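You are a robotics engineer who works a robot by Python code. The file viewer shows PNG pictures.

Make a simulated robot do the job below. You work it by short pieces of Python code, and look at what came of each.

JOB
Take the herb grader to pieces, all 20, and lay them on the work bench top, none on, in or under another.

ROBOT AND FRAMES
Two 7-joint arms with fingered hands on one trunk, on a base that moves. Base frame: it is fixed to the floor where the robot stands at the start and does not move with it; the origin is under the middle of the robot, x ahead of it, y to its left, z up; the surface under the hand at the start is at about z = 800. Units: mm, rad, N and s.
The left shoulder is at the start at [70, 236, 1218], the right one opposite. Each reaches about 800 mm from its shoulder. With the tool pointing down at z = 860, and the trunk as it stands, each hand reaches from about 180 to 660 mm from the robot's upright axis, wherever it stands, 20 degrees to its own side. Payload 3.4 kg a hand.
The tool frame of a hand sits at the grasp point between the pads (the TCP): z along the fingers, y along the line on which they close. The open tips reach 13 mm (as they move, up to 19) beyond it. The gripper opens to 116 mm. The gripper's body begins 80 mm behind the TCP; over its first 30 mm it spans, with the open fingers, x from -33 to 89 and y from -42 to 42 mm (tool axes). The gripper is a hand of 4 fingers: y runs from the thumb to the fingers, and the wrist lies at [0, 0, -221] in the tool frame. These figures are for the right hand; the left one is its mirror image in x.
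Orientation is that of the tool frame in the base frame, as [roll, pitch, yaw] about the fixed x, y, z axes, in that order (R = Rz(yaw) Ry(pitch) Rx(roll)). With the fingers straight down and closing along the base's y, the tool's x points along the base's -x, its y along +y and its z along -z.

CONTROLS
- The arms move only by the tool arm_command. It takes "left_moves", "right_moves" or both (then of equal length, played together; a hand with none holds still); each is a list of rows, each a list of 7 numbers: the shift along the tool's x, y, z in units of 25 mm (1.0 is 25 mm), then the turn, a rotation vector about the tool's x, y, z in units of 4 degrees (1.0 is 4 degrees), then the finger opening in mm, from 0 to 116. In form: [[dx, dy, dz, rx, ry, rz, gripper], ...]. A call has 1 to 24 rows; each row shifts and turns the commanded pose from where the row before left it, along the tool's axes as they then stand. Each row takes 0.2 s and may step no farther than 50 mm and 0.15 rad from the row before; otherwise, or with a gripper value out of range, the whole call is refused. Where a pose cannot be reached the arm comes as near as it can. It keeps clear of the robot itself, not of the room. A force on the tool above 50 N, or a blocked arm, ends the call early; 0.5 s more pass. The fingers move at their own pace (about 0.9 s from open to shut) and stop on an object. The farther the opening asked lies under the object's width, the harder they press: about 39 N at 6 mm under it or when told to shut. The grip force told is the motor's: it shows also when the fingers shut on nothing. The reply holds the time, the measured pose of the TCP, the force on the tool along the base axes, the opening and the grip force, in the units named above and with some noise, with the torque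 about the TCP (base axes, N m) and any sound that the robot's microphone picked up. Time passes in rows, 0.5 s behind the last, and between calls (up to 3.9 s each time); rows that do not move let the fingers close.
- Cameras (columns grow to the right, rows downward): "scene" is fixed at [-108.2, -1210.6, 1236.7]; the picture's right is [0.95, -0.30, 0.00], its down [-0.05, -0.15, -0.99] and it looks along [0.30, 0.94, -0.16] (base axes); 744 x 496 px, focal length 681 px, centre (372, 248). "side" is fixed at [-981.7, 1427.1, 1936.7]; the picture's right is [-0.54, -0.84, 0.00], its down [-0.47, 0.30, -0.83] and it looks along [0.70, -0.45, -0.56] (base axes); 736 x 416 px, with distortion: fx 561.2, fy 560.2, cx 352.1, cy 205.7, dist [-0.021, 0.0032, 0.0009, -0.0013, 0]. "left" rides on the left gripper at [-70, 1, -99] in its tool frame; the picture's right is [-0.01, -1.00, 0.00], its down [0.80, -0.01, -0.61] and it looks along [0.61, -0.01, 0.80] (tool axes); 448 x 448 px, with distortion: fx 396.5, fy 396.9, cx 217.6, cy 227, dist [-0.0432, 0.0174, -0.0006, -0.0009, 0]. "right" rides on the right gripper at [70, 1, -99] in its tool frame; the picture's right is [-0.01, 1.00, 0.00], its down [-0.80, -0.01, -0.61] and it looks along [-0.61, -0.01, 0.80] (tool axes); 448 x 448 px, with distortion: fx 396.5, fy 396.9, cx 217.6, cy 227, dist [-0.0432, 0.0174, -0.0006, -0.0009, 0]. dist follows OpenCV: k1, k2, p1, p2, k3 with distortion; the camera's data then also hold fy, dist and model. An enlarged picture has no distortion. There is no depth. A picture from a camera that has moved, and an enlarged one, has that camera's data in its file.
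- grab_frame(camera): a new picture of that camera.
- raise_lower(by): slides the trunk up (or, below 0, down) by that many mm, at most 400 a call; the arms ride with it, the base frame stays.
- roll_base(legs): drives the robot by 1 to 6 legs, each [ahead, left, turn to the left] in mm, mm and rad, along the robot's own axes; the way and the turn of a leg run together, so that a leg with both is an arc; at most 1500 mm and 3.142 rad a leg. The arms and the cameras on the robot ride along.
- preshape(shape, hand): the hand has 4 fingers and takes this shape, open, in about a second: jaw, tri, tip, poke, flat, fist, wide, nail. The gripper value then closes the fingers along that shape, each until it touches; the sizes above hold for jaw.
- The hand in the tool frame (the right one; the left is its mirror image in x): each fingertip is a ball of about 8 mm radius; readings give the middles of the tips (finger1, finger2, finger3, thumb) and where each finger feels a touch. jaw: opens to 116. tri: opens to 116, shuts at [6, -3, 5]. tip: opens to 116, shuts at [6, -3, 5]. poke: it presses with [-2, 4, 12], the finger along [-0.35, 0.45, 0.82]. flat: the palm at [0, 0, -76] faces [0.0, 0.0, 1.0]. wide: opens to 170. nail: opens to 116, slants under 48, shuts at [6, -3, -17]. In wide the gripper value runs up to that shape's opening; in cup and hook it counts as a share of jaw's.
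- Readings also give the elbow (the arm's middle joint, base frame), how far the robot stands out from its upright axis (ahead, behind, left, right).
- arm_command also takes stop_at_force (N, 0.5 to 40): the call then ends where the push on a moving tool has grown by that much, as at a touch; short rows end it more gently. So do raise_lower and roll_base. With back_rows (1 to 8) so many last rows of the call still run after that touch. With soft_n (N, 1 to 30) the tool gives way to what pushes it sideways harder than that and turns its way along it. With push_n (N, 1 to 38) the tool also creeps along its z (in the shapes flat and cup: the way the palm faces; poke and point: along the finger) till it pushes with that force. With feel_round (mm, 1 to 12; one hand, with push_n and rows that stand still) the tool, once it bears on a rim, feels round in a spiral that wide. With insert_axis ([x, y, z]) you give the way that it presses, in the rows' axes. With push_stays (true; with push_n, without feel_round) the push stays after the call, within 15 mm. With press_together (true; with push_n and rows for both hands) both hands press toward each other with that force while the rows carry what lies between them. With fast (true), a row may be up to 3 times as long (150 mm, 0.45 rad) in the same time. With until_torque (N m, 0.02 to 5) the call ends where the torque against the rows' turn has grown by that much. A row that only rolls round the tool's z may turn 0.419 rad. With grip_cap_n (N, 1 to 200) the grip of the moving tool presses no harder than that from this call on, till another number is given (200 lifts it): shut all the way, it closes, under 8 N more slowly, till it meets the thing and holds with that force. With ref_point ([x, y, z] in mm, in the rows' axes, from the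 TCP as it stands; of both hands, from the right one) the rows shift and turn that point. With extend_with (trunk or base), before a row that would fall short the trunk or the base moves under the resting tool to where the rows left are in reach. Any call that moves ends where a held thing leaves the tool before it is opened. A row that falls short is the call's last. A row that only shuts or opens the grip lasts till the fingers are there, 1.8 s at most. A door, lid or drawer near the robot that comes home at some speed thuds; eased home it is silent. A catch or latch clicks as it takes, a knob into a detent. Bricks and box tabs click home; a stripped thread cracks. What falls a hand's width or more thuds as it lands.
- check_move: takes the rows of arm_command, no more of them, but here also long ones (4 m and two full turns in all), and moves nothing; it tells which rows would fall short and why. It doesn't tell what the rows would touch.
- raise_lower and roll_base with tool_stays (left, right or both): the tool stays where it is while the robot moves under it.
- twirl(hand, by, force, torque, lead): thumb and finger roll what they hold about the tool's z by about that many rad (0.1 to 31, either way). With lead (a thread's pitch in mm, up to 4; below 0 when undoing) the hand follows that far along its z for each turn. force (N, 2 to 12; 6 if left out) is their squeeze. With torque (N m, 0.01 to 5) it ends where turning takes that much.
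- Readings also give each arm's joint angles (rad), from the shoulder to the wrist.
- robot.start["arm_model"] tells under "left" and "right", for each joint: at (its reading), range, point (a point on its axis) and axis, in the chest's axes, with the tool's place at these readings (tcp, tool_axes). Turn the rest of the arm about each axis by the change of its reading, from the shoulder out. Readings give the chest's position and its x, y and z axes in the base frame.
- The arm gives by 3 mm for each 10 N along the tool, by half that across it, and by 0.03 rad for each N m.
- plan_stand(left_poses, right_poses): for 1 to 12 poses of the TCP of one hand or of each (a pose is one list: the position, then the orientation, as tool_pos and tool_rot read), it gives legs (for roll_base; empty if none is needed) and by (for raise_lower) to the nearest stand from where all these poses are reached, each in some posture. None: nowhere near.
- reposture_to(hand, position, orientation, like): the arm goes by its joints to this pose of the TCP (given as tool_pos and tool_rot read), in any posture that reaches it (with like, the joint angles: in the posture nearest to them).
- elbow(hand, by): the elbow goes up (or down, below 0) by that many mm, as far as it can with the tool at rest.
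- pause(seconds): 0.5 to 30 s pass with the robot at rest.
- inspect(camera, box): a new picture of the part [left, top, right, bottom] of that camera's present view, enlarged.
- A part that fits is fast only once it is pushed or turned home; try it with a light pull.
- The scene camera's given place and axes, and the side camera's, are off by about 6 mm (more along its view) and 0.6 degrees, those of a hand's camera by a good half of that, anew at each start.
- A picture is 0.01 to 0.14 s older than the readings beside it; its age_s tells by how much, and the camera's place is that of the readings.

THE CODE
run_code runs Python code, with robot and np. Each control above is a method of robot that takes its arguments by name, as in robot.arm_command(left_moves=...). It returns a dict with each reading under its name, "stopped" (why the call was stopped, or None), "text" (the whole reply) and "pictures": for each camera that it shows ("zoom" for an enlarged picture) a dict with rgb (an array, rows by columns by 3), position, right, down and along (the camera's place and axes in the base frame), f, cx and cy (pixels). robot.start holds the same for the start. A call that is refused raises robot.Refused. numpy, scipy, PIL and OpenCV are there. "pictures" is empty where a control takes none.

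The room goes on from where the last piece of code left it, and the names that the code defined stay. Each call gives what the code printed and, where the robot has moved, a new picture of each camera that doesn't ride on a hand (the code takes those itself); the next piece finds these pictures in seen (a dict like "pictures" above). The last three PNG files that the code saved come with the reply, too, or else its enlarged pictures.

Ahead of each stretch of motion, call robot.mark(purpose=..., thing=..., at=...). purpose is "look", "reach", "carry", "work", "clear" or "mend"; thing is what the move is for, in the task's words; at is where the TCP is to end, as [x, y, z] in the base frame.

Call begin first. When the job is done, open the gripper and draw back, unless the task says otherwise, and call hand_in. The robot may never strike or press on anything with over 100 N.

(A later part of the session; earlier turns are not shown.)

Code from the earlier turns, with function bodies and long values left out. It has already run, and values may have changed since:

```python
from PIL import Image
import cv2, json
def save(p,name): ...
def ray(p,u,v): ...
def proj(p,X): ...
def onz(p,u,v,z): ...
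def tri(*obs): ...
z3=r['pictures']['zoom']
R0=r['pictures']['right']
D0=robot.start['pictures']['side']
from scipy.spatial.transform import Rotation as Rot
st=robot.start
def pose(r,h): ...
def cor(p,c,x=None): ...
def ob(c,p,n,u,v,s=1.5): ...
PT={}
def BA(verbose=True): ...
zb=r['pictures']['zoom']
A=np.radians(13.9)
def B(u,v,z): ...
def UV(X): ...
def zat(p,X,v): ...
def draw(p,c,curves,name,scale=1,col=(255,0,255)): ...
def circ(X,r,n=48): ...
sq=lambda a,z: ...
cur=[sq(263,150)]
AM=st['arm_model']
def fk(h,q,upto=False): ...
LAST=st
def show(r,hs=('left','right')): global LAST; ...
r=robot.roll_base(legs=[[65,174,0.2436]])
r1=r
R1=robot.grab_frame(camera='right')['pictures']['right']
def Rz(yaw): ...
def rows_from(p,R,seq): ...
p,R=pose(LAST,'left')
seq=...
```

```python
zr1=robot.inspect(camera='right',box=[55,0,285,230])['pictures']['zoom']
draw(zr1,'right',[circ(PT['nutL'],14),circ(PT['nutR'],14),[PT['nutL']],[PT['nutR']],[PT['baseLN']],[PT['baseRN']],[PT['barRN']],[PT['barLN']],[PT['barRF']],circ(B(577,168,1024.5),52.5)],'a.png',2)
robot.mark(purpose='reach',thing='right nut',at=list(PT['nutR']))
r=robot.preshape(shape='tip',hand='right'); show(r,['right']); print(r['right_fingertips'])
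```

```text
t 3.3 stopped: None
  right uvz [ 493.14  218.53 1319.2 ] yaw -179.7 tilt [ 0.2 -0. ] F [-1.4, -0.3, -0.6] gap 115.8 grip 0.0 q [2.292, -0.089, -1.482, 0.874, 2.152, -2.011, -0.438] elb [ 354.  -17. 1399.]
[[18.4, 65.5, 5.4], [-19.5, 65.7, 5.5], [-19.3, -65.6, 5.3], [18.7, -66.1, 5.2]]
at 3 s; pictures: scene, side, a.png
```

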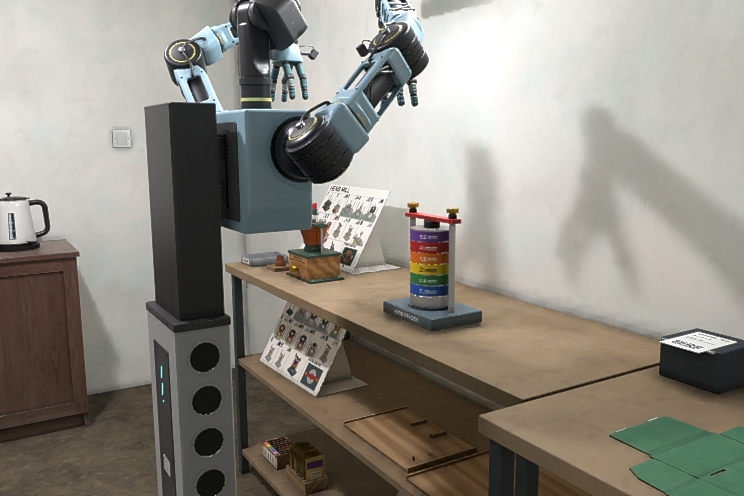

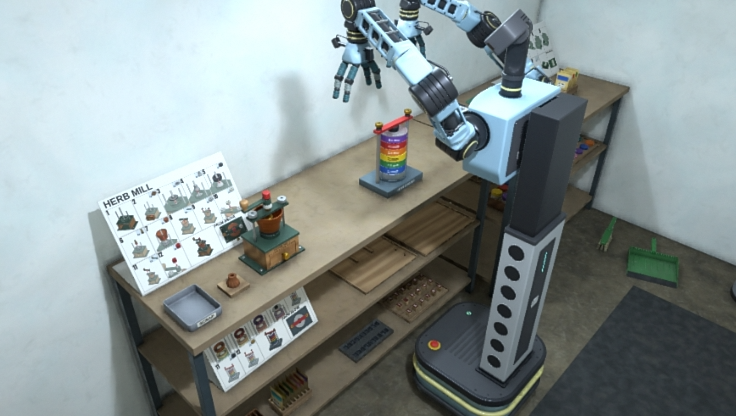

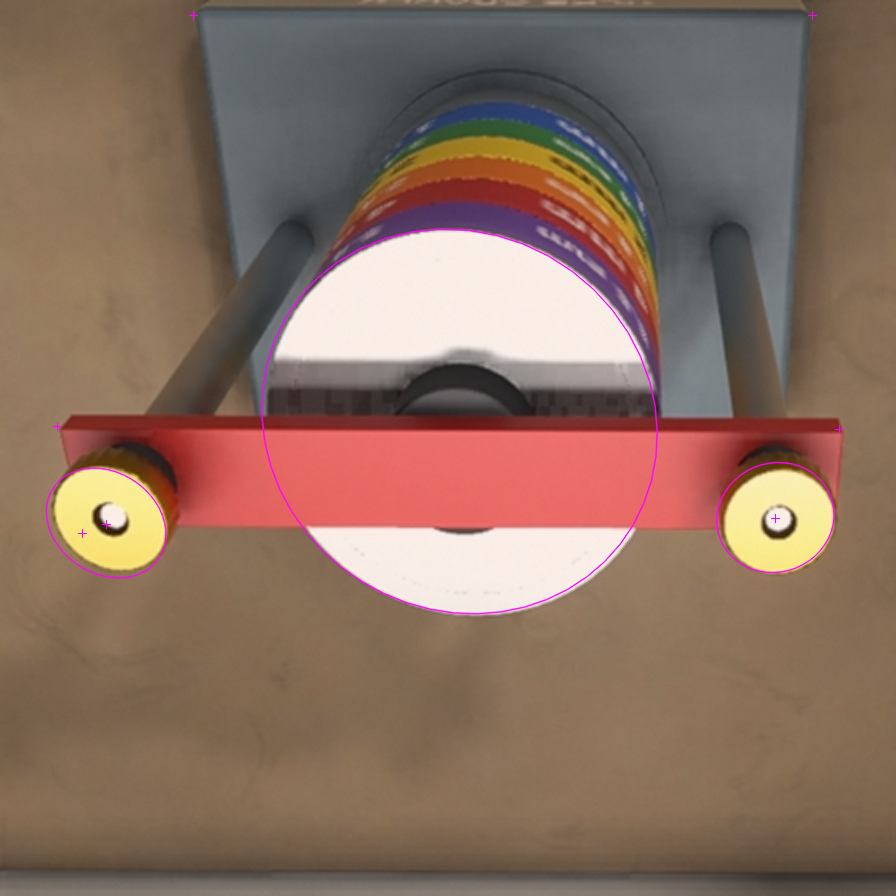

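```python
for n,(u,v) in dict(nutR=(111,518),nutL=(779,521.5),barRN=(61,429),barLN=(843,433)).items(): ob('right',zr1,n,(u+.5)/2-.5,(v+.5)/2-.5,1.5)
BA(False)
for n in ('nutL','nutR'): print(n,UV(PT[n]))
def yaw_of(R): return np.degrees(np.arctan2(R[1,0],R[0,0])-A)
def plan(h,vias,vmax=220,acc=450,rad=40,vend=0,n=None,g0=None):
    """vias: (pos, yaw deg in bench frame, grip[, corner radius]); returns absolute poses, one per row"""
    p,R=pose(LAST,h); y0=yaw_of(R); y0+=360*round((vias[0][1]-y0)/360)
    g=GRIP[h] if g0 is None else g0
    W=[np.array([*p,y0,g])]+[np.array([*v[0],v[1],v[2]],float) for v in vias]
    rads=[v[3] if len(v)>3 else rad for v in vias]
    pts=[W[0]]
    for i in range(1,len(W)):
        if i<len(W)-1:
            l0=np.linalg.norm((W[i]-W[i-1])[:3]); l1=np.linalg.norm((W[i+1]-W[i])[:3])
            r0=min(rads[i-1],l0*(0.5 if i>1 else 0.9)); r1=min(rads[i-1],l1*(0.5 if i<len(W)-2 else 0.9))
            a=W[i]+(W[i-1]-W[i])*r0/max(l0,1e-6); b=W[i]+(W[i+1]-W[i])*r1/max(l1,1e-6)
            pts+=list(np.linspace(pts[-1],a,40)[1:])
            pts+=[(1-t)**2*a+2*t*(1-t)*W[i]+t*t*b for t in np.linspace(0,1,40)[1:]]
        else: pts+=list(np.linspace(pts[-1],W[i],60)[1:])
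    pts=np.array(pts); dP=np.diff(pts,axis=0)
    ds=np.maximum(np.linalg.norm(dP[:,:3],axis=1),np.abs(dP[:,3])*vmax/38.)+1e-6
    s=np.r_[0,np.cumsum(ds)]; ss=np.linspace(0,s[-1],600)
    v=np.minimum(vmax,np.minimum(np.sqrt(2*acc*ss+100),np.sqrt(2*acc*.6*(s[-1]-ss)+100+vend**2)))
    t=np.r_[0,np.cumsum(np.diff(ss)/((v[1:]+v[:-1])/2))]
    N=max(1,int(np.ceil(t[-1]/0.2))) if n is None else n
    sk=np.interp(np.linspace(0,t[-1],N+1)[1:],t,ss)
    Q=np.stack([np.interp(sk,s,pts[:,j]) for j in range(5)],1)
    return [(q[:3],Rz(q[3]),q[4]) for q in Q]
GRIP={'left':116,'right':116}
def run(seqs,hs=None,**kw):
    N=max(len(s) for s in seqs.values()); args={}
    for h,s in seqs.items():
        s=list(s)+[s[-1]]*(N-len(s))
        args[h+'_moves']=rows_from(*(CMD[h] if CMD.get(h) is not None else pose(LAST,h)),s)
    assert N<=24,N
    r=robot.arm_command(**args,**kw)
    for h,s in seqs.items():
        GRIP[h]=s[-1][2]
        CMD[h]=None if (r['stopped'] or 'push_n' in kw or 'soft_n' in kw) else (s[-1][0],s[-1][1])
    show(r,hs or list(seqs))
    for h,s in seqs.items(): print('   err',h,UV(pose(r,h)[0]-s[-1][0]),'rows',N)
    extra=[l for l in r['text'].split('\n') if not l.startswith(('clock','left_','right_','trunk','robot x','stands','chest'))]
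    if extra: print('   ',extra)
    return r
CMD={}
def go(h,vias,vmax=220,acc=450,rad=40,vend=0,**kw): return run({h:plan(h,vias,vmax,acc,rad,vend)},**kw)
N_=PT['nutR']
tcp=N_-Rz(-90)@np.array([6,-3,0])+[0,0,40]
robot.mark(purpose='reach',thing='right nut',at=list(tcp-[0,0,40]))
r=go('right',[(tcp+[0,0,50],-95,52,80),(tcp,-90,50)])
print(r['right_fingertips'])
R2=robot.grab_frame(camera='right')['pictures']['right']
p,R=pose(r,'right')
draw(R2,'right',[circ(PT['nutR'],14),[PT['nutR']],[PT['nutL']]]+[[p+R@t] for t in np.array(r['right_fingertips'])],'a.png',2)
```

```text
nutL [ 577.38  248.74 1077.89]
nutR [ 576.68   88.39 1078.16]
t 7.4 stopped: None
  right uvz [ 572.     90.54 1119.6 ] yaw -90.0 tilt [-0.3 -0. ] F [0.5, -0.3, -0.4] gap 50.2 grip 0.1 q [1.861, 0.442, -1.573, 1.501, 1.827, -1.71, -2.059] elb [ 404. -162. 1292.]
   err right [-1.68 -3.84  1.44] rows 15
    ["right joints allow a turn about the tool's z of: [5.411, -0.873]"]
[[19.3, 32.9, 5.2], [-18.6, 32.9, 5.0], [-19.3, -33.5, 5.4], [19.0, -32.7, 4.6]]
at 7 s; pictures: scene, side, a.png
```

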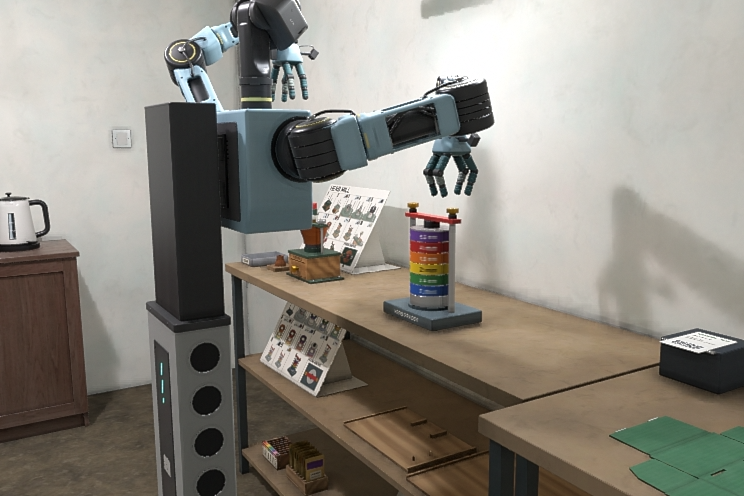

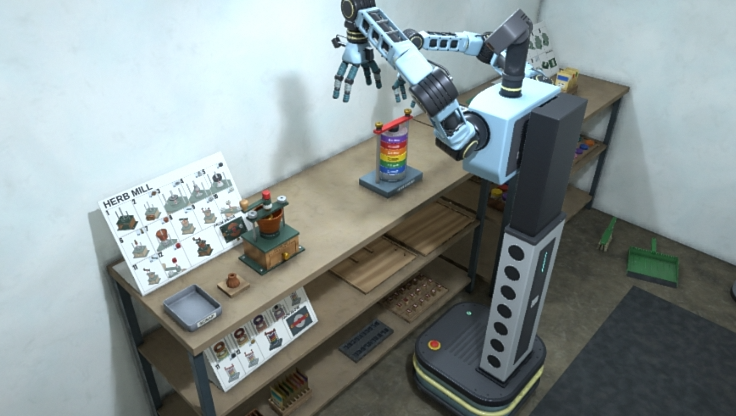

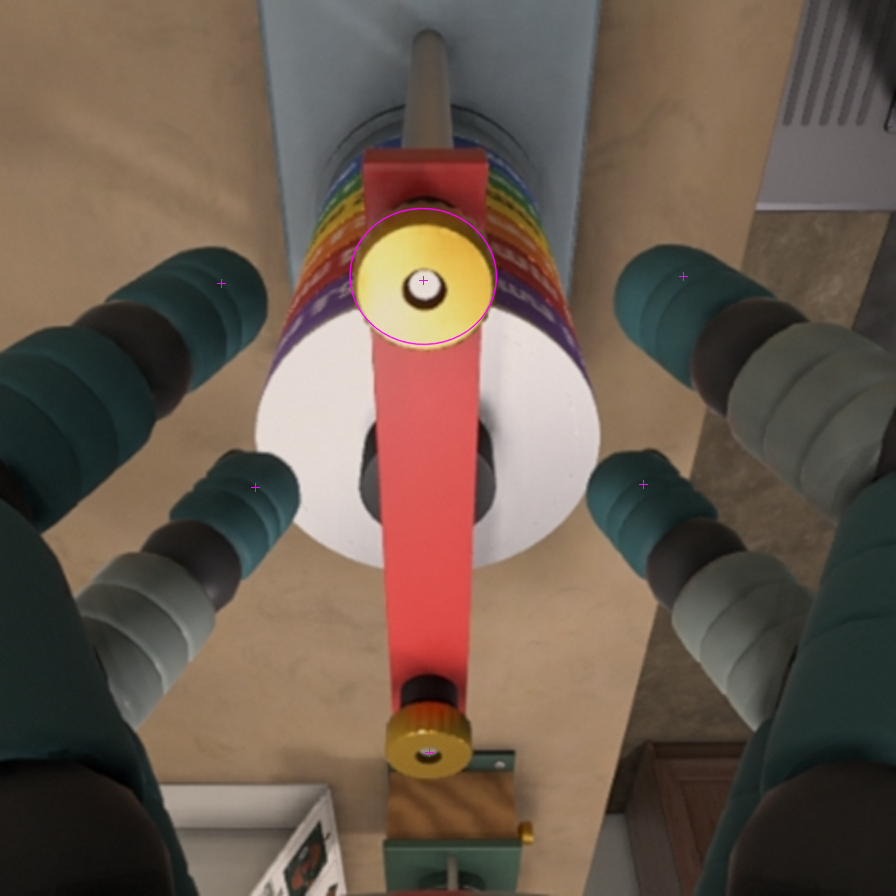

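```python
g=robot.grab_frame(camera='right'); print(g.keys()); print(g['text'])
R3=g['pictures']['right']
print(UV(R2['position']),UV(R3['position']),R2['along'],R3['along'])
p,R=pose(r,'right'); print(R.T@(R3['position']-p),R.T@R3['right'],R.T@R3['along'])
np.set_printoptions(precision=4)
for P_,rr in ((R0,st),(R1,r1)):
    p,R=pose(rr,'right'); print(R.T@(P_['position']-p),R.T@P_['right'],R.T@P_['along'])
np.set_printoptions(precision=2)
print(r['right_shape'])
```

```text
dict_keys(['stopped', 'text', 'taken', 'pictures'])
taken
[ 573.11   22.58 1218.6 ] [ 573.11   22.58 1218.6 ] [-0.15  0.59 -0.8 ] [-0.15  0.59 -0.8 ]
[ 67.86  -0.71 -99.07] [-0.01  1.   -0.  ] [-0.61 -0.    0.8 ]
[ 69.6068   1.2911 -97.5145] [-0.0104  0.9999 -0.0019] [-0.6071 -0.0049  0.7945]
[  70.2031    0.9275 -100.6105] [-0.0093  0.9999 -0.0002] [-0.607  -0.0055  0.7947]
tip
at 7 s; pictures: none, as the robot has not moved
```

```python
def mount(h):
    s=1 if h=='right' else -1
    al=np.array([-0.607*s,-0.005,0.7946]); al/=np.linalg.norm(al)
    ri=np.array([-0.0098,s*0.9999,-0.001*s]); ri-=al*(ri@al); ri/=np.linalg.norm(ri)
    return np.array([70.*s,1,-99]),np.stack([ri,np.cross(al,ri),al],1)
def tool_from_pic(P,h):
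    t,M=mount(h); Mw=np.stack([P['right'],P['down'],P['along']],1); R=Mw@M.T
    U,_,Vt=np.linalg.svd(R); R=U@Vt
    return P['position']-R@t,R
def h2(u): return (u+.5)/2-.5
p,R=tool_from_pic(R2,'right'); print(UV(p),yaw_of(R),np.degrees(R[:2,2]))
for t,(u,v) in zip([(19,33,5),(-19,33,5),(-19,-33,5),(19,-33,5)],[(671,300),(635,497),(252,498),(210,302)]): ob('right',R2,p+R@np.array(t),h2(u),h2(v),1.5)
ob('right',R2,'nutR',h2(424.5),h2(288.5),1.5); ob('right',R2,'nutL',h2(429),h2(755),1.5)
ob('right',R2,'barRN',h2(488),h2(164),2); ob('right',R2,'barRF',h2(363),h2(164),2)
BA(); print(UV(PT['nutR']),UV(PT['nutL']))
```

```text
[ 573.52   92.45 1119.5 ] -89.89952449650154 [-0.24 -0.14]
bNR [ 467.89 -231.99  796.51] [2.26 2.77 2.27]
barLN [ 483.92  394.25 1053.18] [0.72 0.77 1.02]
barRF [ 554.9   212.34 1053.56] [0.61 0.73 1.07]
barRN [ 528.69  206.11 1052.38] [0.53 0.55 0.85]
baseLN [423.98 390.39 829.15] [2.3  2.95 2.27]
baseLNb [423.61 389.04 801.8 ] [2.33 2.97 2.32]
baseRF [617.27 221.41 829.18] [1.71 1.65 2.84]
baseRN [472.89 184.86 829.68] [1.17 1.21 2.16]
baseRNb [471.35 185.85 802.52] [2.24 2.98 2.21]
nutL [ 500.02  380.6  1078.07] [0.59 0.7  0.88]
nutR [ 537.87  225.02 1078.28] [0.45 0.52 0.79]
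scene [ 1.64 -1.94 -0.93] [ 0.04 -0.22  0.29]
side [-0.89  0.83 -0.2 ] [ 0.29 -0.2   0.  ]
left [0. 0. 0.] [-0. -0.  0.]
right [-1.54 -0.46 -0.2 ] [-0.11  0.09 -0.12]
rms 0.5271067584063951 max 2.426919713830936
[ 576.18   89.22 1078.28] [ 576.81  249.33 1078.07]
at 7 s; pictures: none, as the robot has not moved
```

```python
CMD['right']=tool_from_pic(R2,'right')
N_=PT['nutR'].copy(); N_[2]=1077.7
robot.mark(purpose='reach',thing='right nut',at=list(N_))
s=plan('right',[(N_+[0,0,20],-90,32,10),(N_,-90,28)],vmax=80)
r=run({'right':s},stop_at_force=8)
print(r['right_fingertips'])
R4=robot.grab_frame(camera='right')['pictures']['right']; p,R=tool_from_pic(R4,'right'); print(UV(p))
draw(R4,'right',[circ(PT['nutR'],14),[PT['nutR']],[PT['nutL']]]+[[p+R@t] for t in np.array(r['right_fingertips'])],'a.png',2)
z=robot.inspect(camera='scene',box=[410,175,490,235])['pictures']['zoom']; save(z,'b.png')
```

```text
t 9.5 stopped: None
  right uvz [ 573.78   88.14 1076.8 ] yaw -89.9 tilt [0.2 0.1] F [0.0, -0.3, 0.1] gap 27.7 grip 0.0 q [1.787, 0.473, -1.602, 1.559, 1.758, -1.635, -2.049] elb [ 407. -169. 1272.]
   err right [-2.4  -1.07 -0.9 ] rows 4
    ["right joints allow a turn about the tool's z of: [5.411, -0.873]"]
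[[19.3, 22.4, 5.1], [-18.4, 22.1, 5.6], [-18.2, -22.2, 4.8], [18.7, -21.5, 4.3]]
[ 575.88   88.52 1078.23]
at 10 s; pictures: scene, side, a.png, b.png
```

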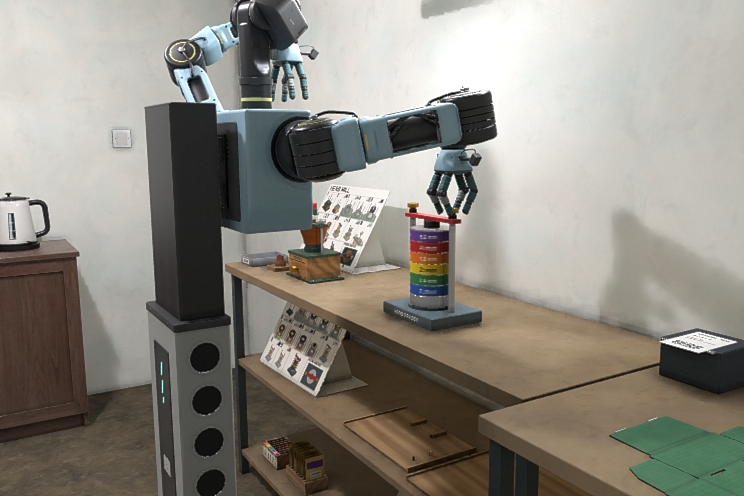

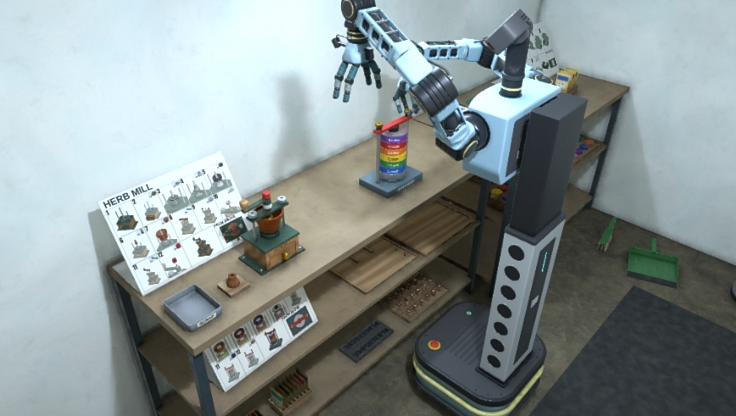

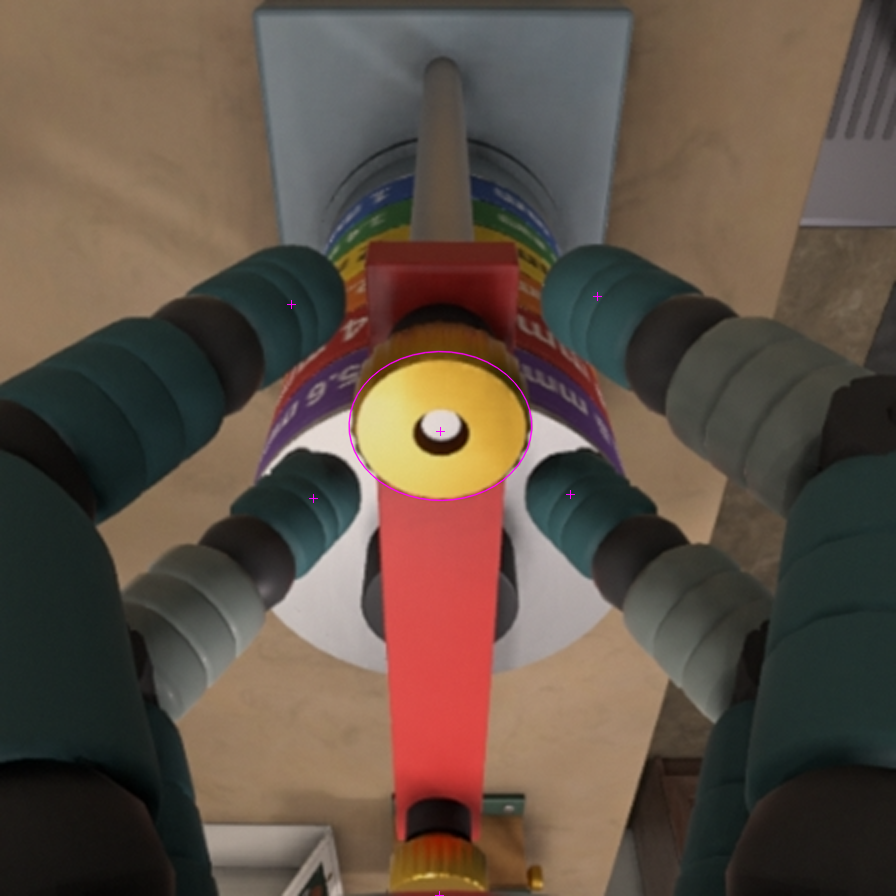

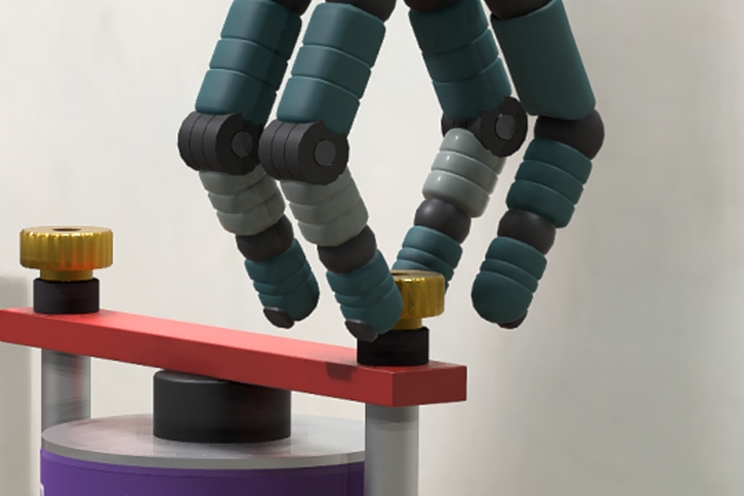

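```python
def grip(h,g,n=1,**kw):
    r=robot.arm_command(**{h+'_moves':[[0,0,0,0,0,0,g]]*n},**kw); GRIP[h]=g; show(r,[h])
    print('   ',[l for l in r['text'].split('\n') if (l.startswith(h) and any(k in l for k in ('tips','touch','moment','mean'))) or not l.startswith(('clock','left','right','trunk','robot x','stands','chest'))])
    return r
robot.mark(purpose='work',thing='right nut',at=list(N_))
r=grip('right',0,grip_cap_n=10)
R5=robot.grab_frame(camera='right')['pictures']['right']; p,R=tool_from_pic(R5,'right'); print(UV(p))
draw(R5,'right',[[PT['nutR']]]+[[p+R@t] for t in np.array(r['right_fingertips'])],'a.png',2)
```

```text
t 11.2 stopped: None
  right uvz [ 575.93   88.54 1076.9 ] yaw -89.9 tilt [0.2 0.1] F [-0.2, 2.0, 0.5] gap 0.1 grip 7.9 q [1.787, 0.473, -1.602, 1.557, 1.758, -1.635, -2.049] elb [ 407. -169. 1272.]
    ['right_mean force: [-0.05, 0.78, 0.06]', 'right_moment: [0.0, -0.02, 0.01]', 'right_fingertips: [[19.5, 5.9, 3.5], [-18.6, 4.3, 3.5], [-19.0, -3.9, 3.1], [19.3, -5.5, 3.5]]', 'right_touch: [-, [-13.1, 3.8, 3.3], [-13.2, -3.1, 3.7], -]']
[ 575.93   90.28 1078.51]
at 11 s; pictures: scene, side, a.png
```

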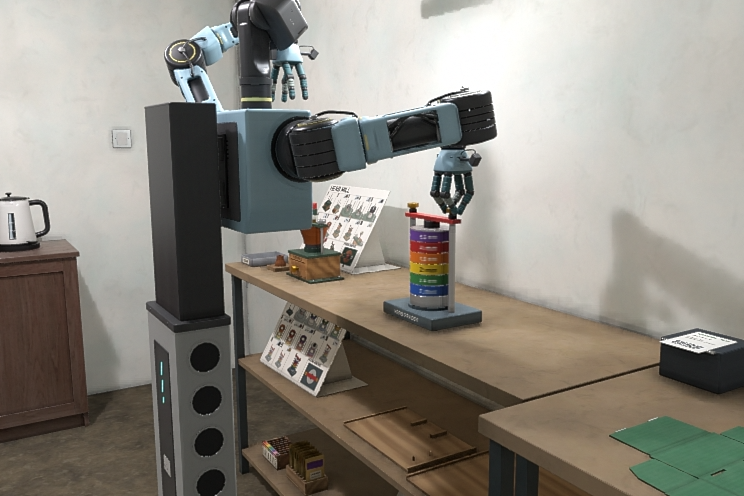

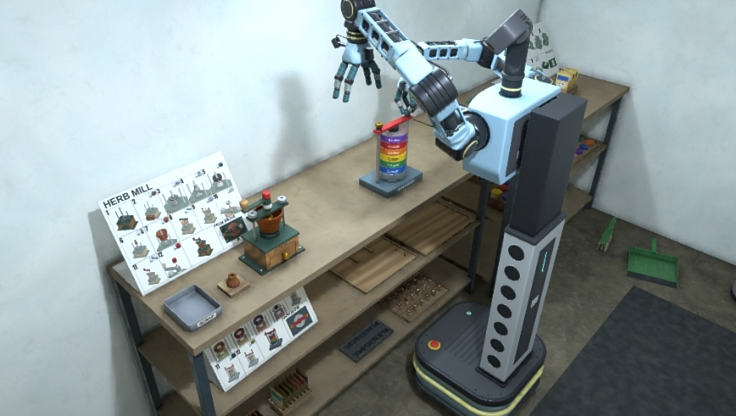

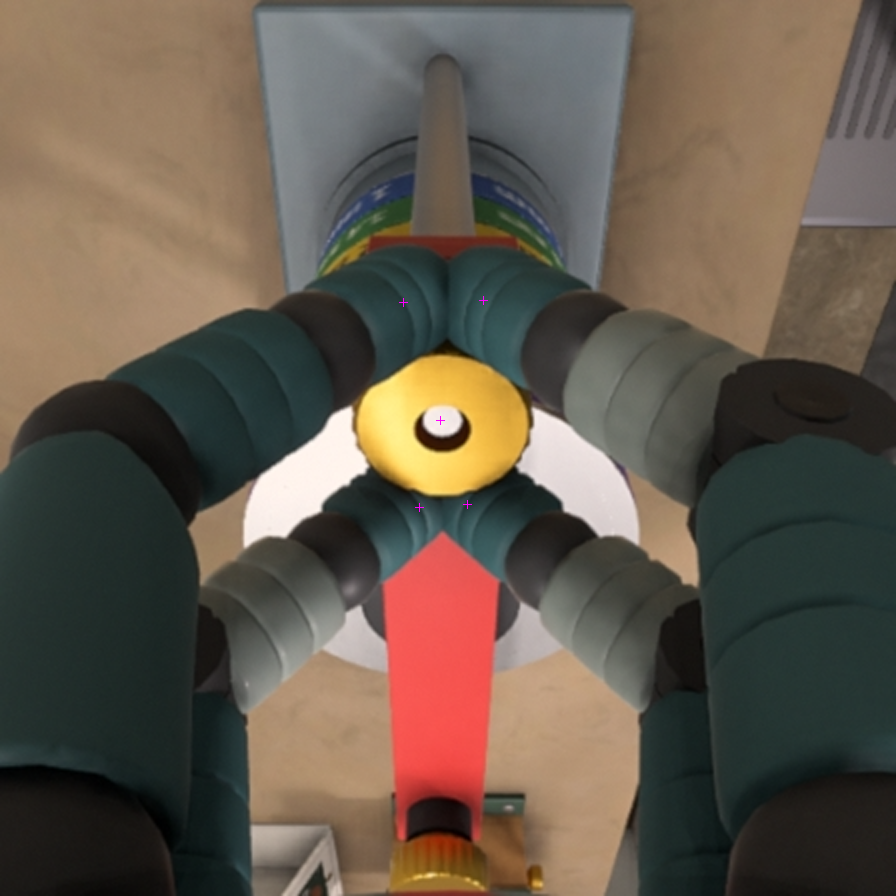

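```python
def pinch_tcp(h,X,yaw,zt=5):
    s=1 if h=='right' else -1
    return np.array(X)-Rz(yaw)@np.array([19*s,0,zt])
X=PT['nutR'].copy(); X[2]=1072.7
T=pinch_tcp('right',X,-90)
robot.mark(purpose='mend',thing='right nut',at=list(T))
p0,R0_=CMD['right']
s=[(p0,R0_,40),(p0,R0_,40),(p0+(T-p0)*.5,R0_,40),(T,R0_,40),(T,R0_,40)]
r=run({'right':s})
r=grip('right',0,grip_cap_n=10)
R5=robot.grab_frame(camera='right')['pictures']['right']; p,R=tool_from_pic(R5,'right'); print(UV(p))
draw(R5,'right',[[PT['nutR']]]+[[p+R@t] for t in np.array(r['right_fingertips'])],'a.png',2)
```

```text
t 13.1 stopped: None
  right uvz [ 574.97  107.11 1077.3 ] yaw -89.9 tilt [0.3 0. ] F [0.1, -0.2, -0.1] gap 39.0 grip 0.1 q [1.782, 0.415, -1.595, 1.522, 1.756, -1.637, -2.026] elb [ 413. -155. 1273.]
   err right [-1.21 -1.1  -0.4 ] rows 5
    ["right joints allow a turn about the tool's z of: [5.411, -0.873]"]
t 14.5 stopped: None
  right uvz [ 575.14  106.97 1077.3 ] yaw -89.9 tilt [0.2 0.1] F [0.9, 0.1, 1.3] gap 16.8 grip 0.0 q [1.782, 0.415, -1.593, 1.524, 1.756, -1.635, -2.026] elb [ 413. -155. 1273.]
    ['right_mean force: [0.71, -0.05, 0.32]', 'right_moment: [-0.04, -0.03, 0.03]', 'right_fingertips: [[19.6, 20.8, 4.6], [-19.0, 10.2, 5.3], [-18.9, -10.4, 5.2], [19.1, -22.0, 5.8]]', 'right_touch: [-, -, -, [17.9, -14.7, 5.0]]']
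[ 575.42  107.25 1077.47]
at 14 s; pictures: scene, side, a.png
```

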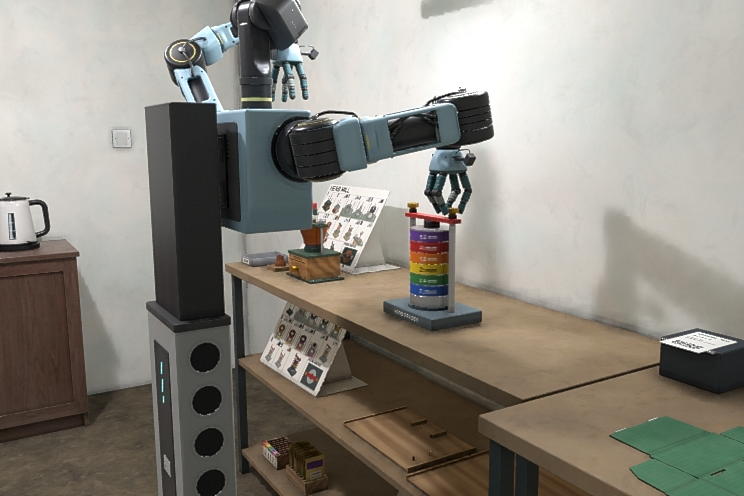

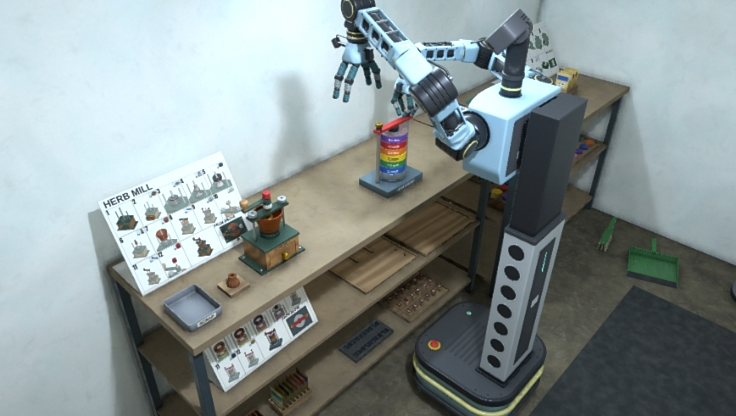

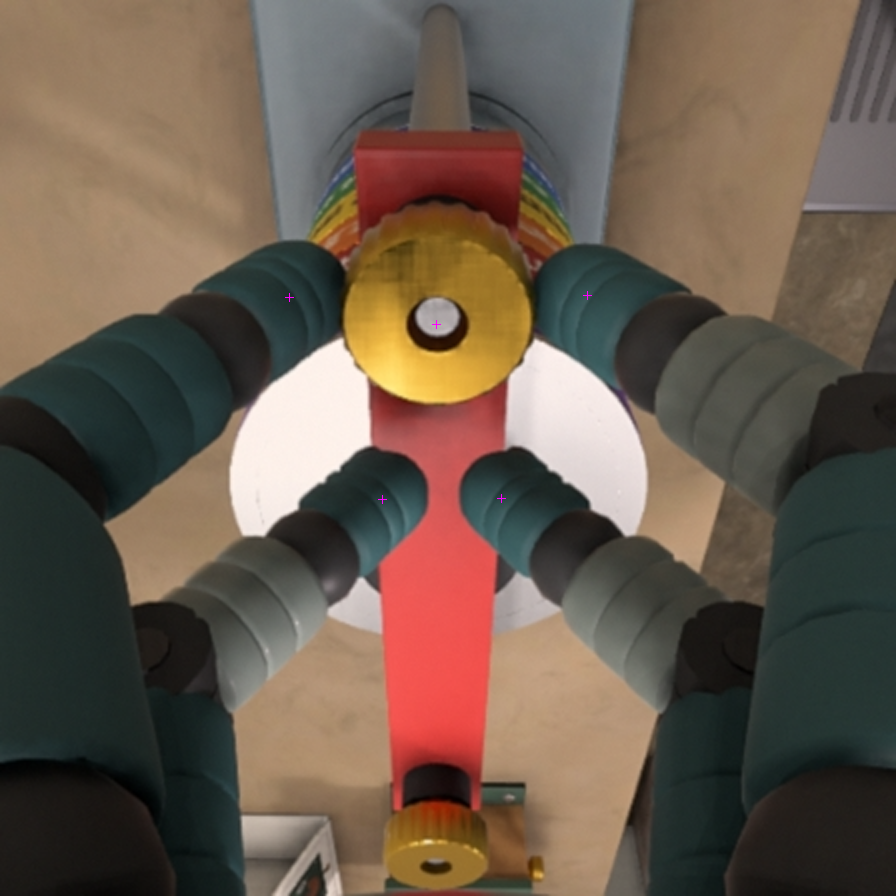

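```python
robot.mark(purpose='work',thing='right nut',at=list(T+[0,0,2]))
r=robot.twirl(hand='right',by=-6.3,force=8,lead=-2); show(r,['right']); print(r['text'])
CMD['right']=None
R6=robot.grab_frame(camera='right')['pictures']['right']; p,R=tool_from_pic(R6,'right'); print(UV(p),yaw_of(R))
draw(R6,'right',[[PT['nutR']]]+[[p+R@t] for t in np.array(r['right_fingertips'])],'a.png',2)
z=robot.inspect(camera='scene',box=[410,175,490,235])['pictures']['zoom']; save(z,'b.png')
```

```text
t 41.4 stopped: the grip shut on nothing
  right uvz [ 573.78   98.55 1076.6 ] yaw -33.6 tilt [-0.3 -0.6] F [2.8, -0.5, -0.2] gap 4.1 grip 7.4 q [1.576, 0.412, -1.34, 1.527, 1.567, -1.813, -3.005] elb [ 415. -156. 1230.]
clock: 41.4
left_tool_pos: [240.3, 638.1, 1350.7]
left_tool_rot: [3.14, -0.003, -2.891]
left_wrist_force: [-0.1, 0.0, 0.7]
left_mean force: [-0.09, 0.27, -0.08]
left_moment: [0.0, 0.01, -0.03]
left_finger_gap: 116.2
left_grip_force: 0.0
left_shape: jaw
left_fingertips: [[-19.5, 65.6, 5.1], [18.8, 66.7, 4.9], [18.9, -66.5, 4.7], [-18.8, -66.4, 5.4]]
left_joint angles: [0.307, 2.395, 0.194, 1.569, -0.693, 2.007, -1.414]
left_elbow: [-28.0, 595.0, 1424.6]
right_tool_pos: [533.3, 233.5, 1076.6]
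right_tool_rot: [3.131, 0.001, -0.343]
right_wrist_force: [2.8, -0.5, -0.2]
right_mean force: [2.51, -0.78, 0.08]
right_moment: [0.01, -0.01, 0.05]
right_finger_gap: 4.1
right_grip_force: 7.4
right_shape: tip
right_fingertips: [[19.1, 21.0, 3.4], [-18.8, 4.0, 4.2], [-19.4, -7.2, 4.2], [19.3, -7.0, 4.4]]
right_touch: [[13.6, 17.2, 4.5], -, -, [14.7, -2.4, 5.0]]
right_joint angles: [1.576, 0.412, -1.34, 1.527, 1.567, -1.813, -3.005]
right_elbow: [440.4, -51.4, 1229.8]
trunk travel left (down, up): [-728.0, 212.0]
robot x, y, heading: [40.6, 180.5, 0.251]
stands out: [575.0, 263.0, 488.0, 388.0]
chest position: [46.7, 182.2, 1221.3]
chest axes: [[0.9695, 0.245, -0.0029], [-0.245, 0.9695, -0.0006], [0.0027, 0.0013, 1.0]]
fingers rolled: -0.541
strokes: 2
stopped: the grip shut on nothing
[ 575.32   98.93 1075.92] -33.578698642828286
at 41 s; pictures: scene, side, a.png, b.png
```

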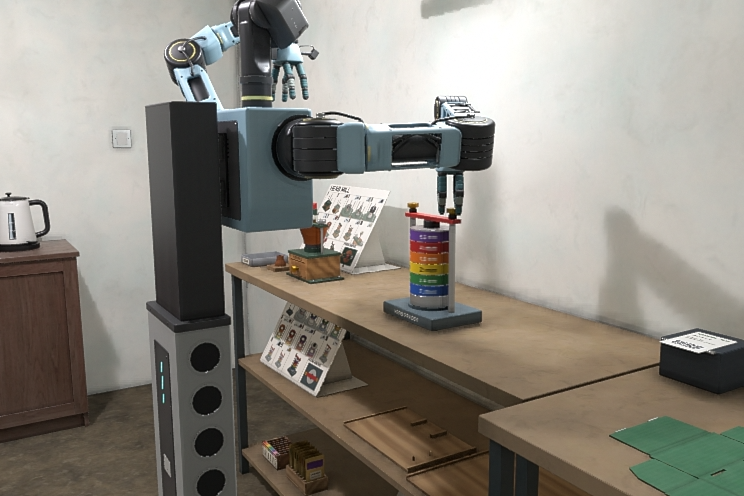

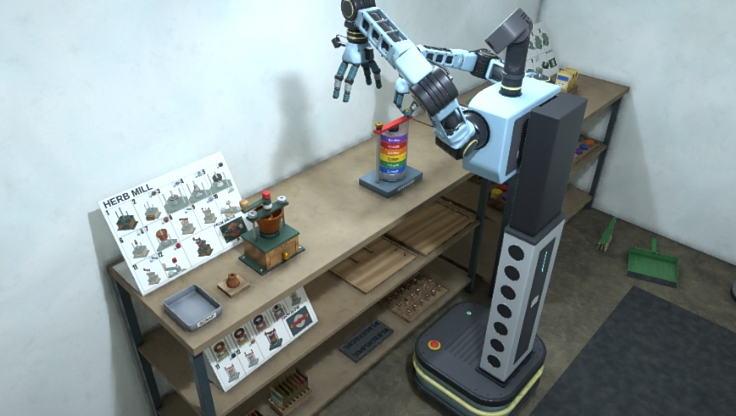

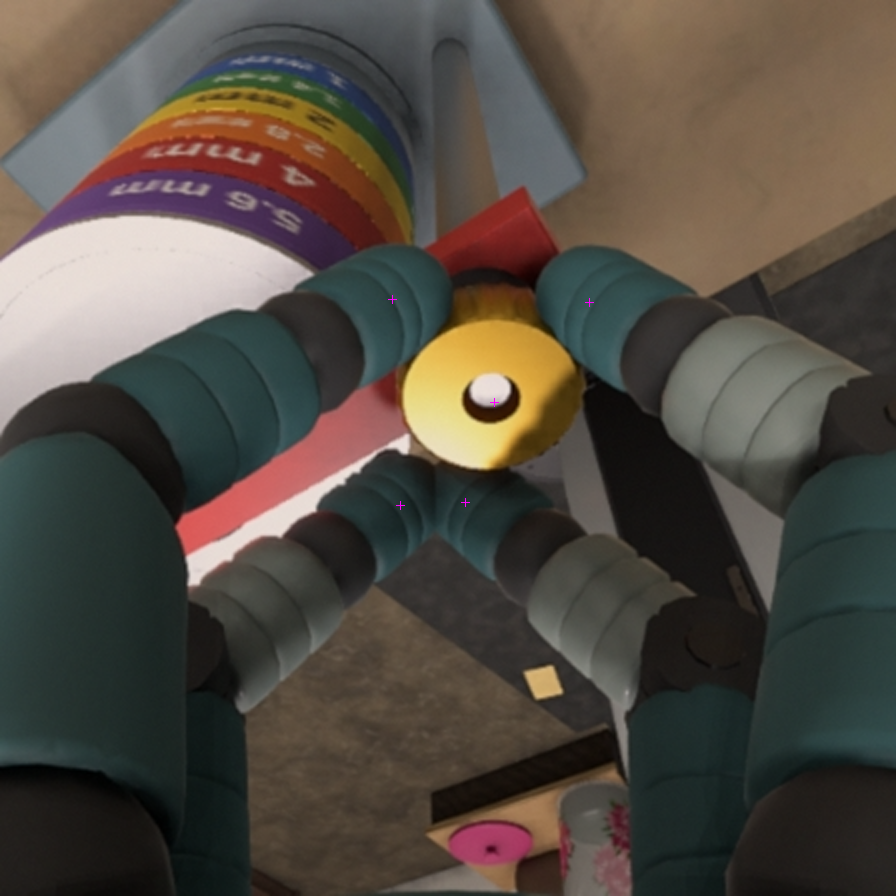

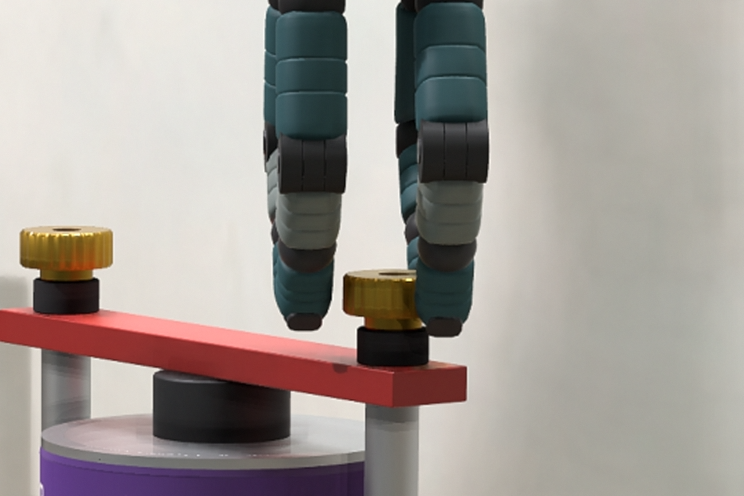

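```python
def settle_pose(h):
    P=robot.grab_frame(camera=h)['pictures'][h]; return tool_from_pic(P,h)
CMD['right']=(pose(LAST,'right')[0]*.5+p*.5,R)
def arc(h,X,y0,y1,n,g,dz=0,ease=True):
    w=np.ones(n)
    if ease: w[0]=w[-1]=0.6
    f=np.cumsum(w)/w.sum()
    return [(pinch_tcp(h,X+np.array([0,0,dz*a]),y0+(y1-y0)*a),Rz(y0+(y1-y0)*a),g) for a in f]
XR=PT['nutR'].copy(); XR[2]=1073.2
p0,Q0=CMD['right']
T=pinch_tcp('right',XR,-40)
robot.mark(purpose='mend',thing='right nut',at=list(pinch_tcp('right',XR,-360)))
s=[(p0,Q0,44),(p0,Q0,44),((p0+T)/2,Rz(-37),44),(T,Rz(-40),44)]+arc('right',XR,-40,-360,16,44)
print(robot.check_move(right_moves=rows_from(p0,Q0,s))['text'])
r=run({'right':s},fast=True)
R6=robot.grab_frame(camera='right')['pictures']['right']; p,R=tool_from_pic(R6,'right'); print(UV(p),yaw_of(R), 'nut in tool',R.T@(XR-p))
draw(R6,'right',[[PT['nutR']],circ(PT['nutR'],14)]+[[p+R@t] for t in np.array(r['right_fingertips'])],'a.png',2)
```

```text
every row is in reach
right fingertips at the last pose, as now bent (base frame): [[543.0, 205.0, 1075.0], [502.0, 212.0, 1075.0], [499.0, 223.0, 1075.0], [536.0, 232.0, 1075.0]]
t 46.8 stopped: None
  right uvz [ 557.38   90.14 1078.6 ] yaw 0.2 tilt [0.3 0.2] F [0.1, 0.1, 0.2] gap 42.9 grip 0.0 q [1.676, 0.496, -1.456, 1.639, 1.669, -1.724, 2.728] elb [ 407. -177. 1253.]
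   err right [0.2  0.92 0.4 ] rows 20
    ["right joints allow a turn about the tool's z of: [0.175, -5.585]"]
[ 558.48   88.87 1079.47] 0.17794821573491842 nut in tool [17.66 -0.28  6.35]
at 47 s; pictures: scene, side, a.png
```

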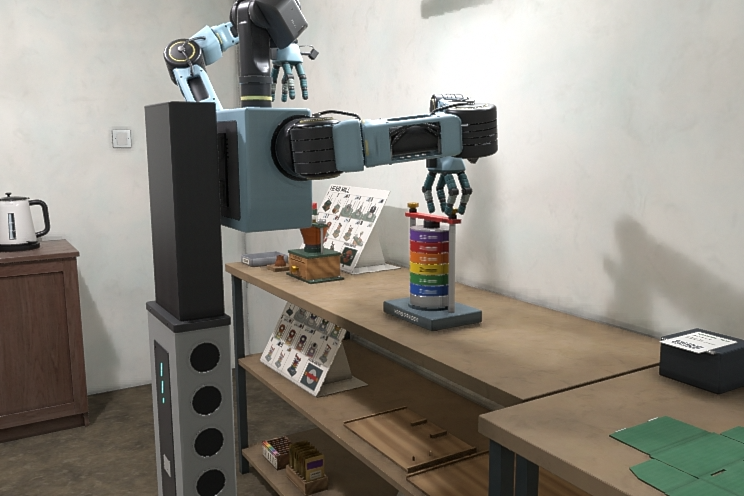

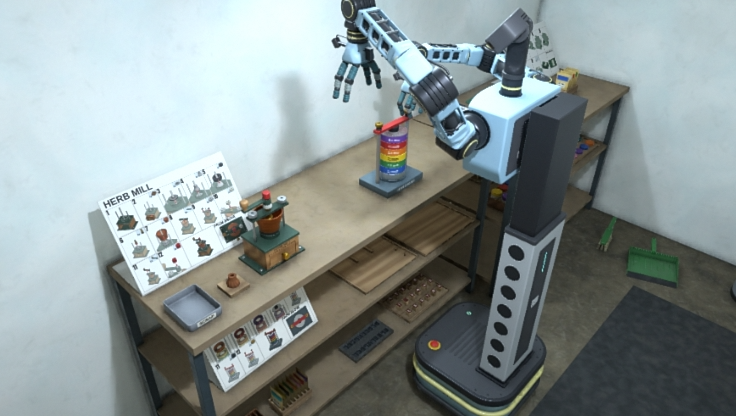

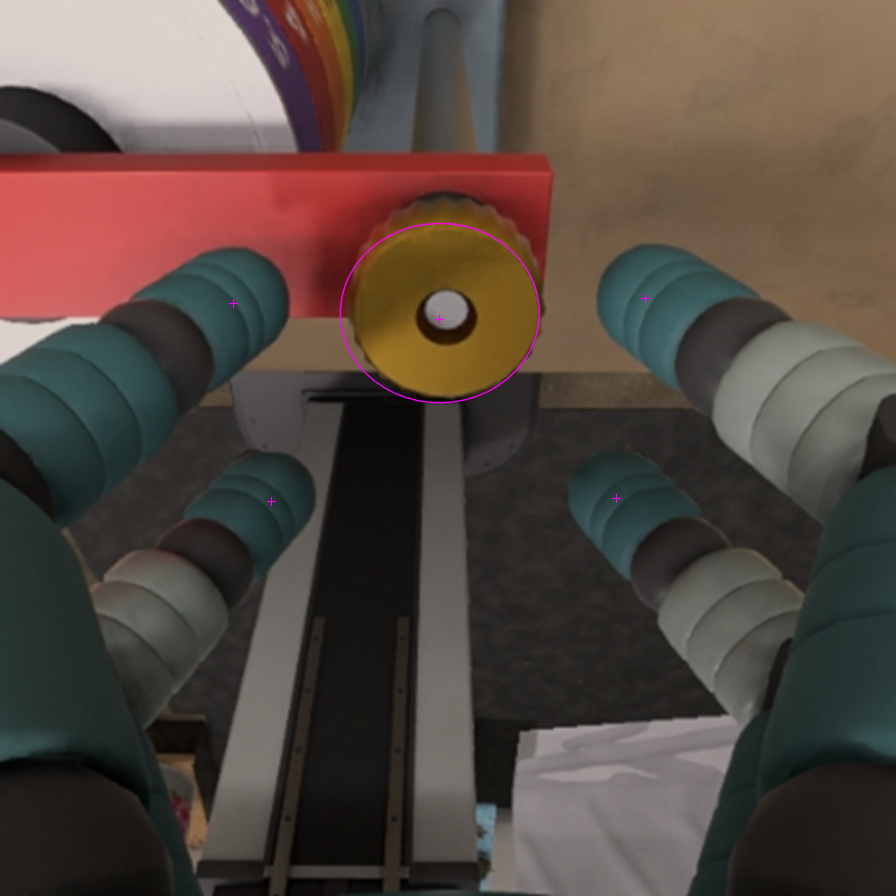

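```python
robot.mark(purpose='work',thing='right nut',at=list(pinch_tcp('right',XR,-45)))
r=grip('right',18,grip_cap_n=15)
s=arc('right',XR,-360,-45,24,18,dz=1.5)
r=run({'right':s},fast=True); print(r['right_fingertips'],r.get('right_touch'),r['right_moment'])
R6=robot.grab_frame(camera='right')['pictures']['right']; p,R=tool_from_pic(R6,'right')
draw(R6,'right',[[PT['nutR']]]+[[p+R@t] for t in np.array(r['right_fingertips'])],'a.png',2)
z=robot.inspect(camera='scene',box=[398,195,468,245])['pictures']['zoom']; save(z,'b.png')
```

```text
t 48.2 stopped: None
  right uvz [ 557.93   90.31 1078.2 ] yaw 0.3 tilt [0.2 0.1] F [3.0, 0.9, 1.2] gap 19.7 grip 13.2 q [1.676, 0.496, -1.456, 1.639, 1.67, -1.724, 2.726] elb [ 408. -175. 1252.]
    ['right_mean force: [1.1, 0.22, -0.07]', 'right_moment: [-0.02, 0.01, 0.0]', 'right_fingertips: [[19.4, 19.7, 3.3], [-19.0, 5.2, -0.1], [-19.0, -6.5, 1.0], [18.1, -18.2, 3.5]]', 'right_touch: [[17.5, 14.6, 4.2], -, -, [16.5, -13.1, 3.9]]']
t 53.7 stopped: None
  right uvz [ 562.61  102.55 1080.6 ] yaw -44.7 tilt [-0.1 -0.2] F [1.4, -1.1, 0.1] gap 19.8 grip 5.8 q [1.616, 0.428, -1.367, 1.58, 1.613, -1.794, -2.768] elb [ 416. -157. 1240.]
   err right [-0.13 -0.1   0.9 ] rows 24
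    ["right joints allow a turn about the tool's z of: [5.76, -0.175]"]
[[19.0, 20.0, 5.6], [-18.9, 9.6, 1.7], [-18.4, -11.8, 1.6], [18.1, -17.3, 4.8]] [[18.4, 15.0, 5.2], None, None, [18.1, -13.0, 5.1]] [-0.03, -0.03, -0.03]
at 54 s; pictures: scene, side, a.png, b.png
```

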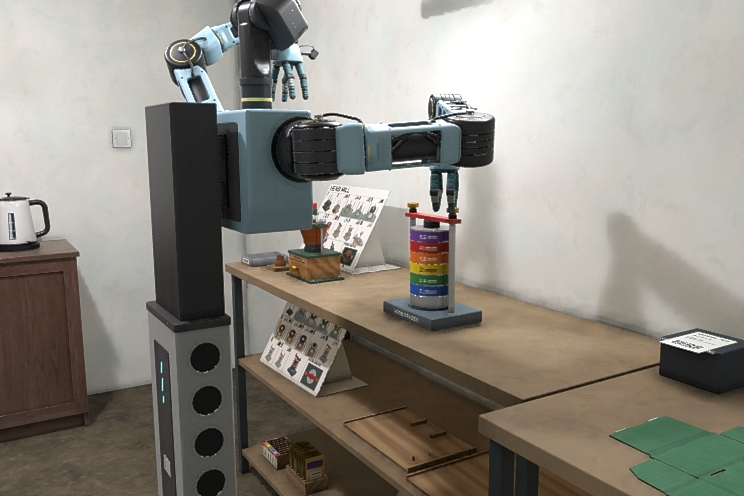

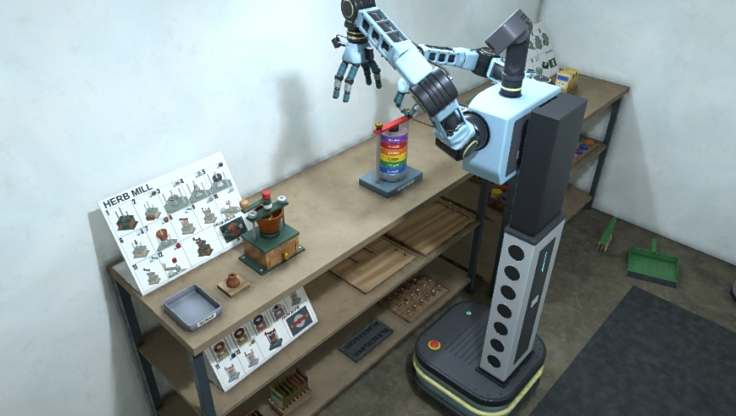

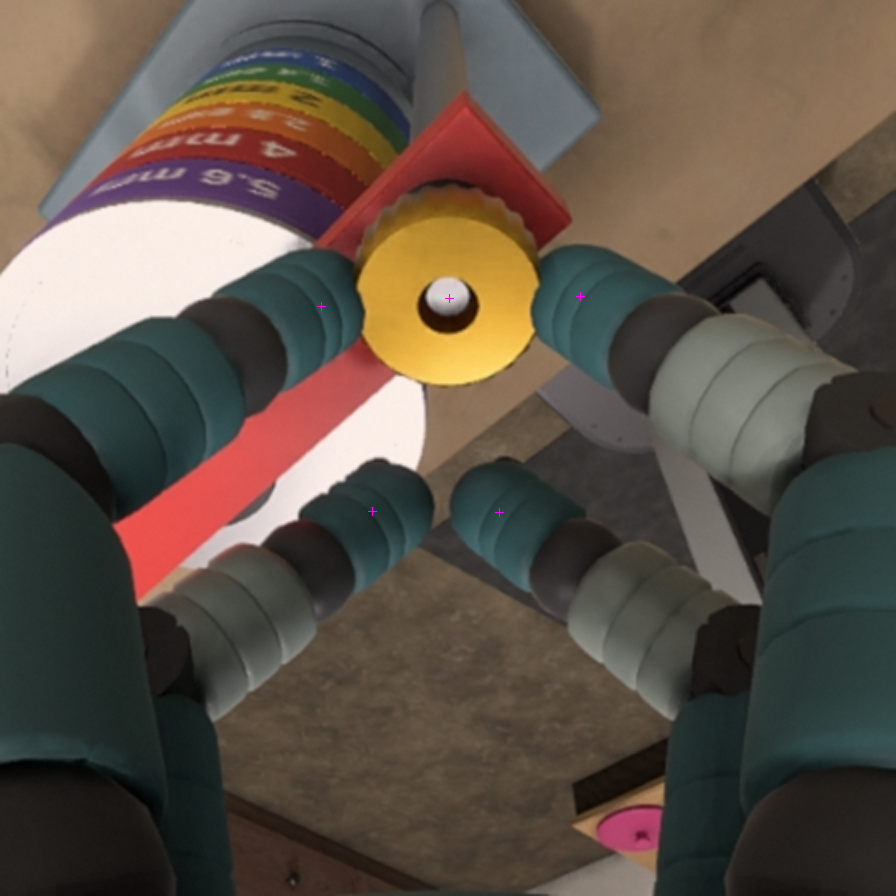

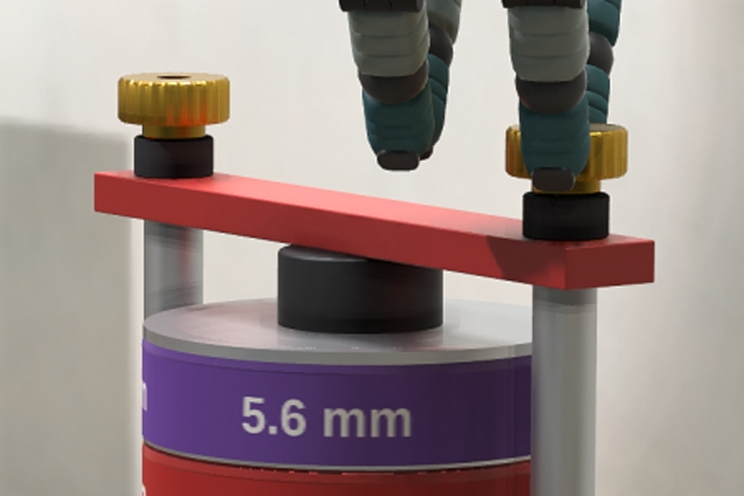

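```python
def prof(z,x0,x1,y0,y1):
    im=z['rgb'].astype(float)[y0:y1,x0:x1].mean(1); return im
def nut_edges(z,x0=598,x1=618,y0=60,y1=215):
    im=prof(z,x0,x1,y0,y1); yel=im[:,0]-im[:,2]
    top=np.argmax(yel>35); bot=len(yel)-np.argmax(yel[::-1]>35)
    return y0+top,y0+bot
print(nut_edges(z3,612,622),nut_edges(z,612,622))
a=z3['rgb'][100:260,480:660]; b=z['rgb'][100:260,480:660]
Image.fromarray(cv2.resize(np.hstack([a,b]),None,fx=3,fy=3,interpolation=cv2.INTER_CUBIC)).save('a.png')
```

```text
(np.int64(129), np.int64(182)) (np.int64(127), np.int64(178))
at 54 s; pictures: a.png
```

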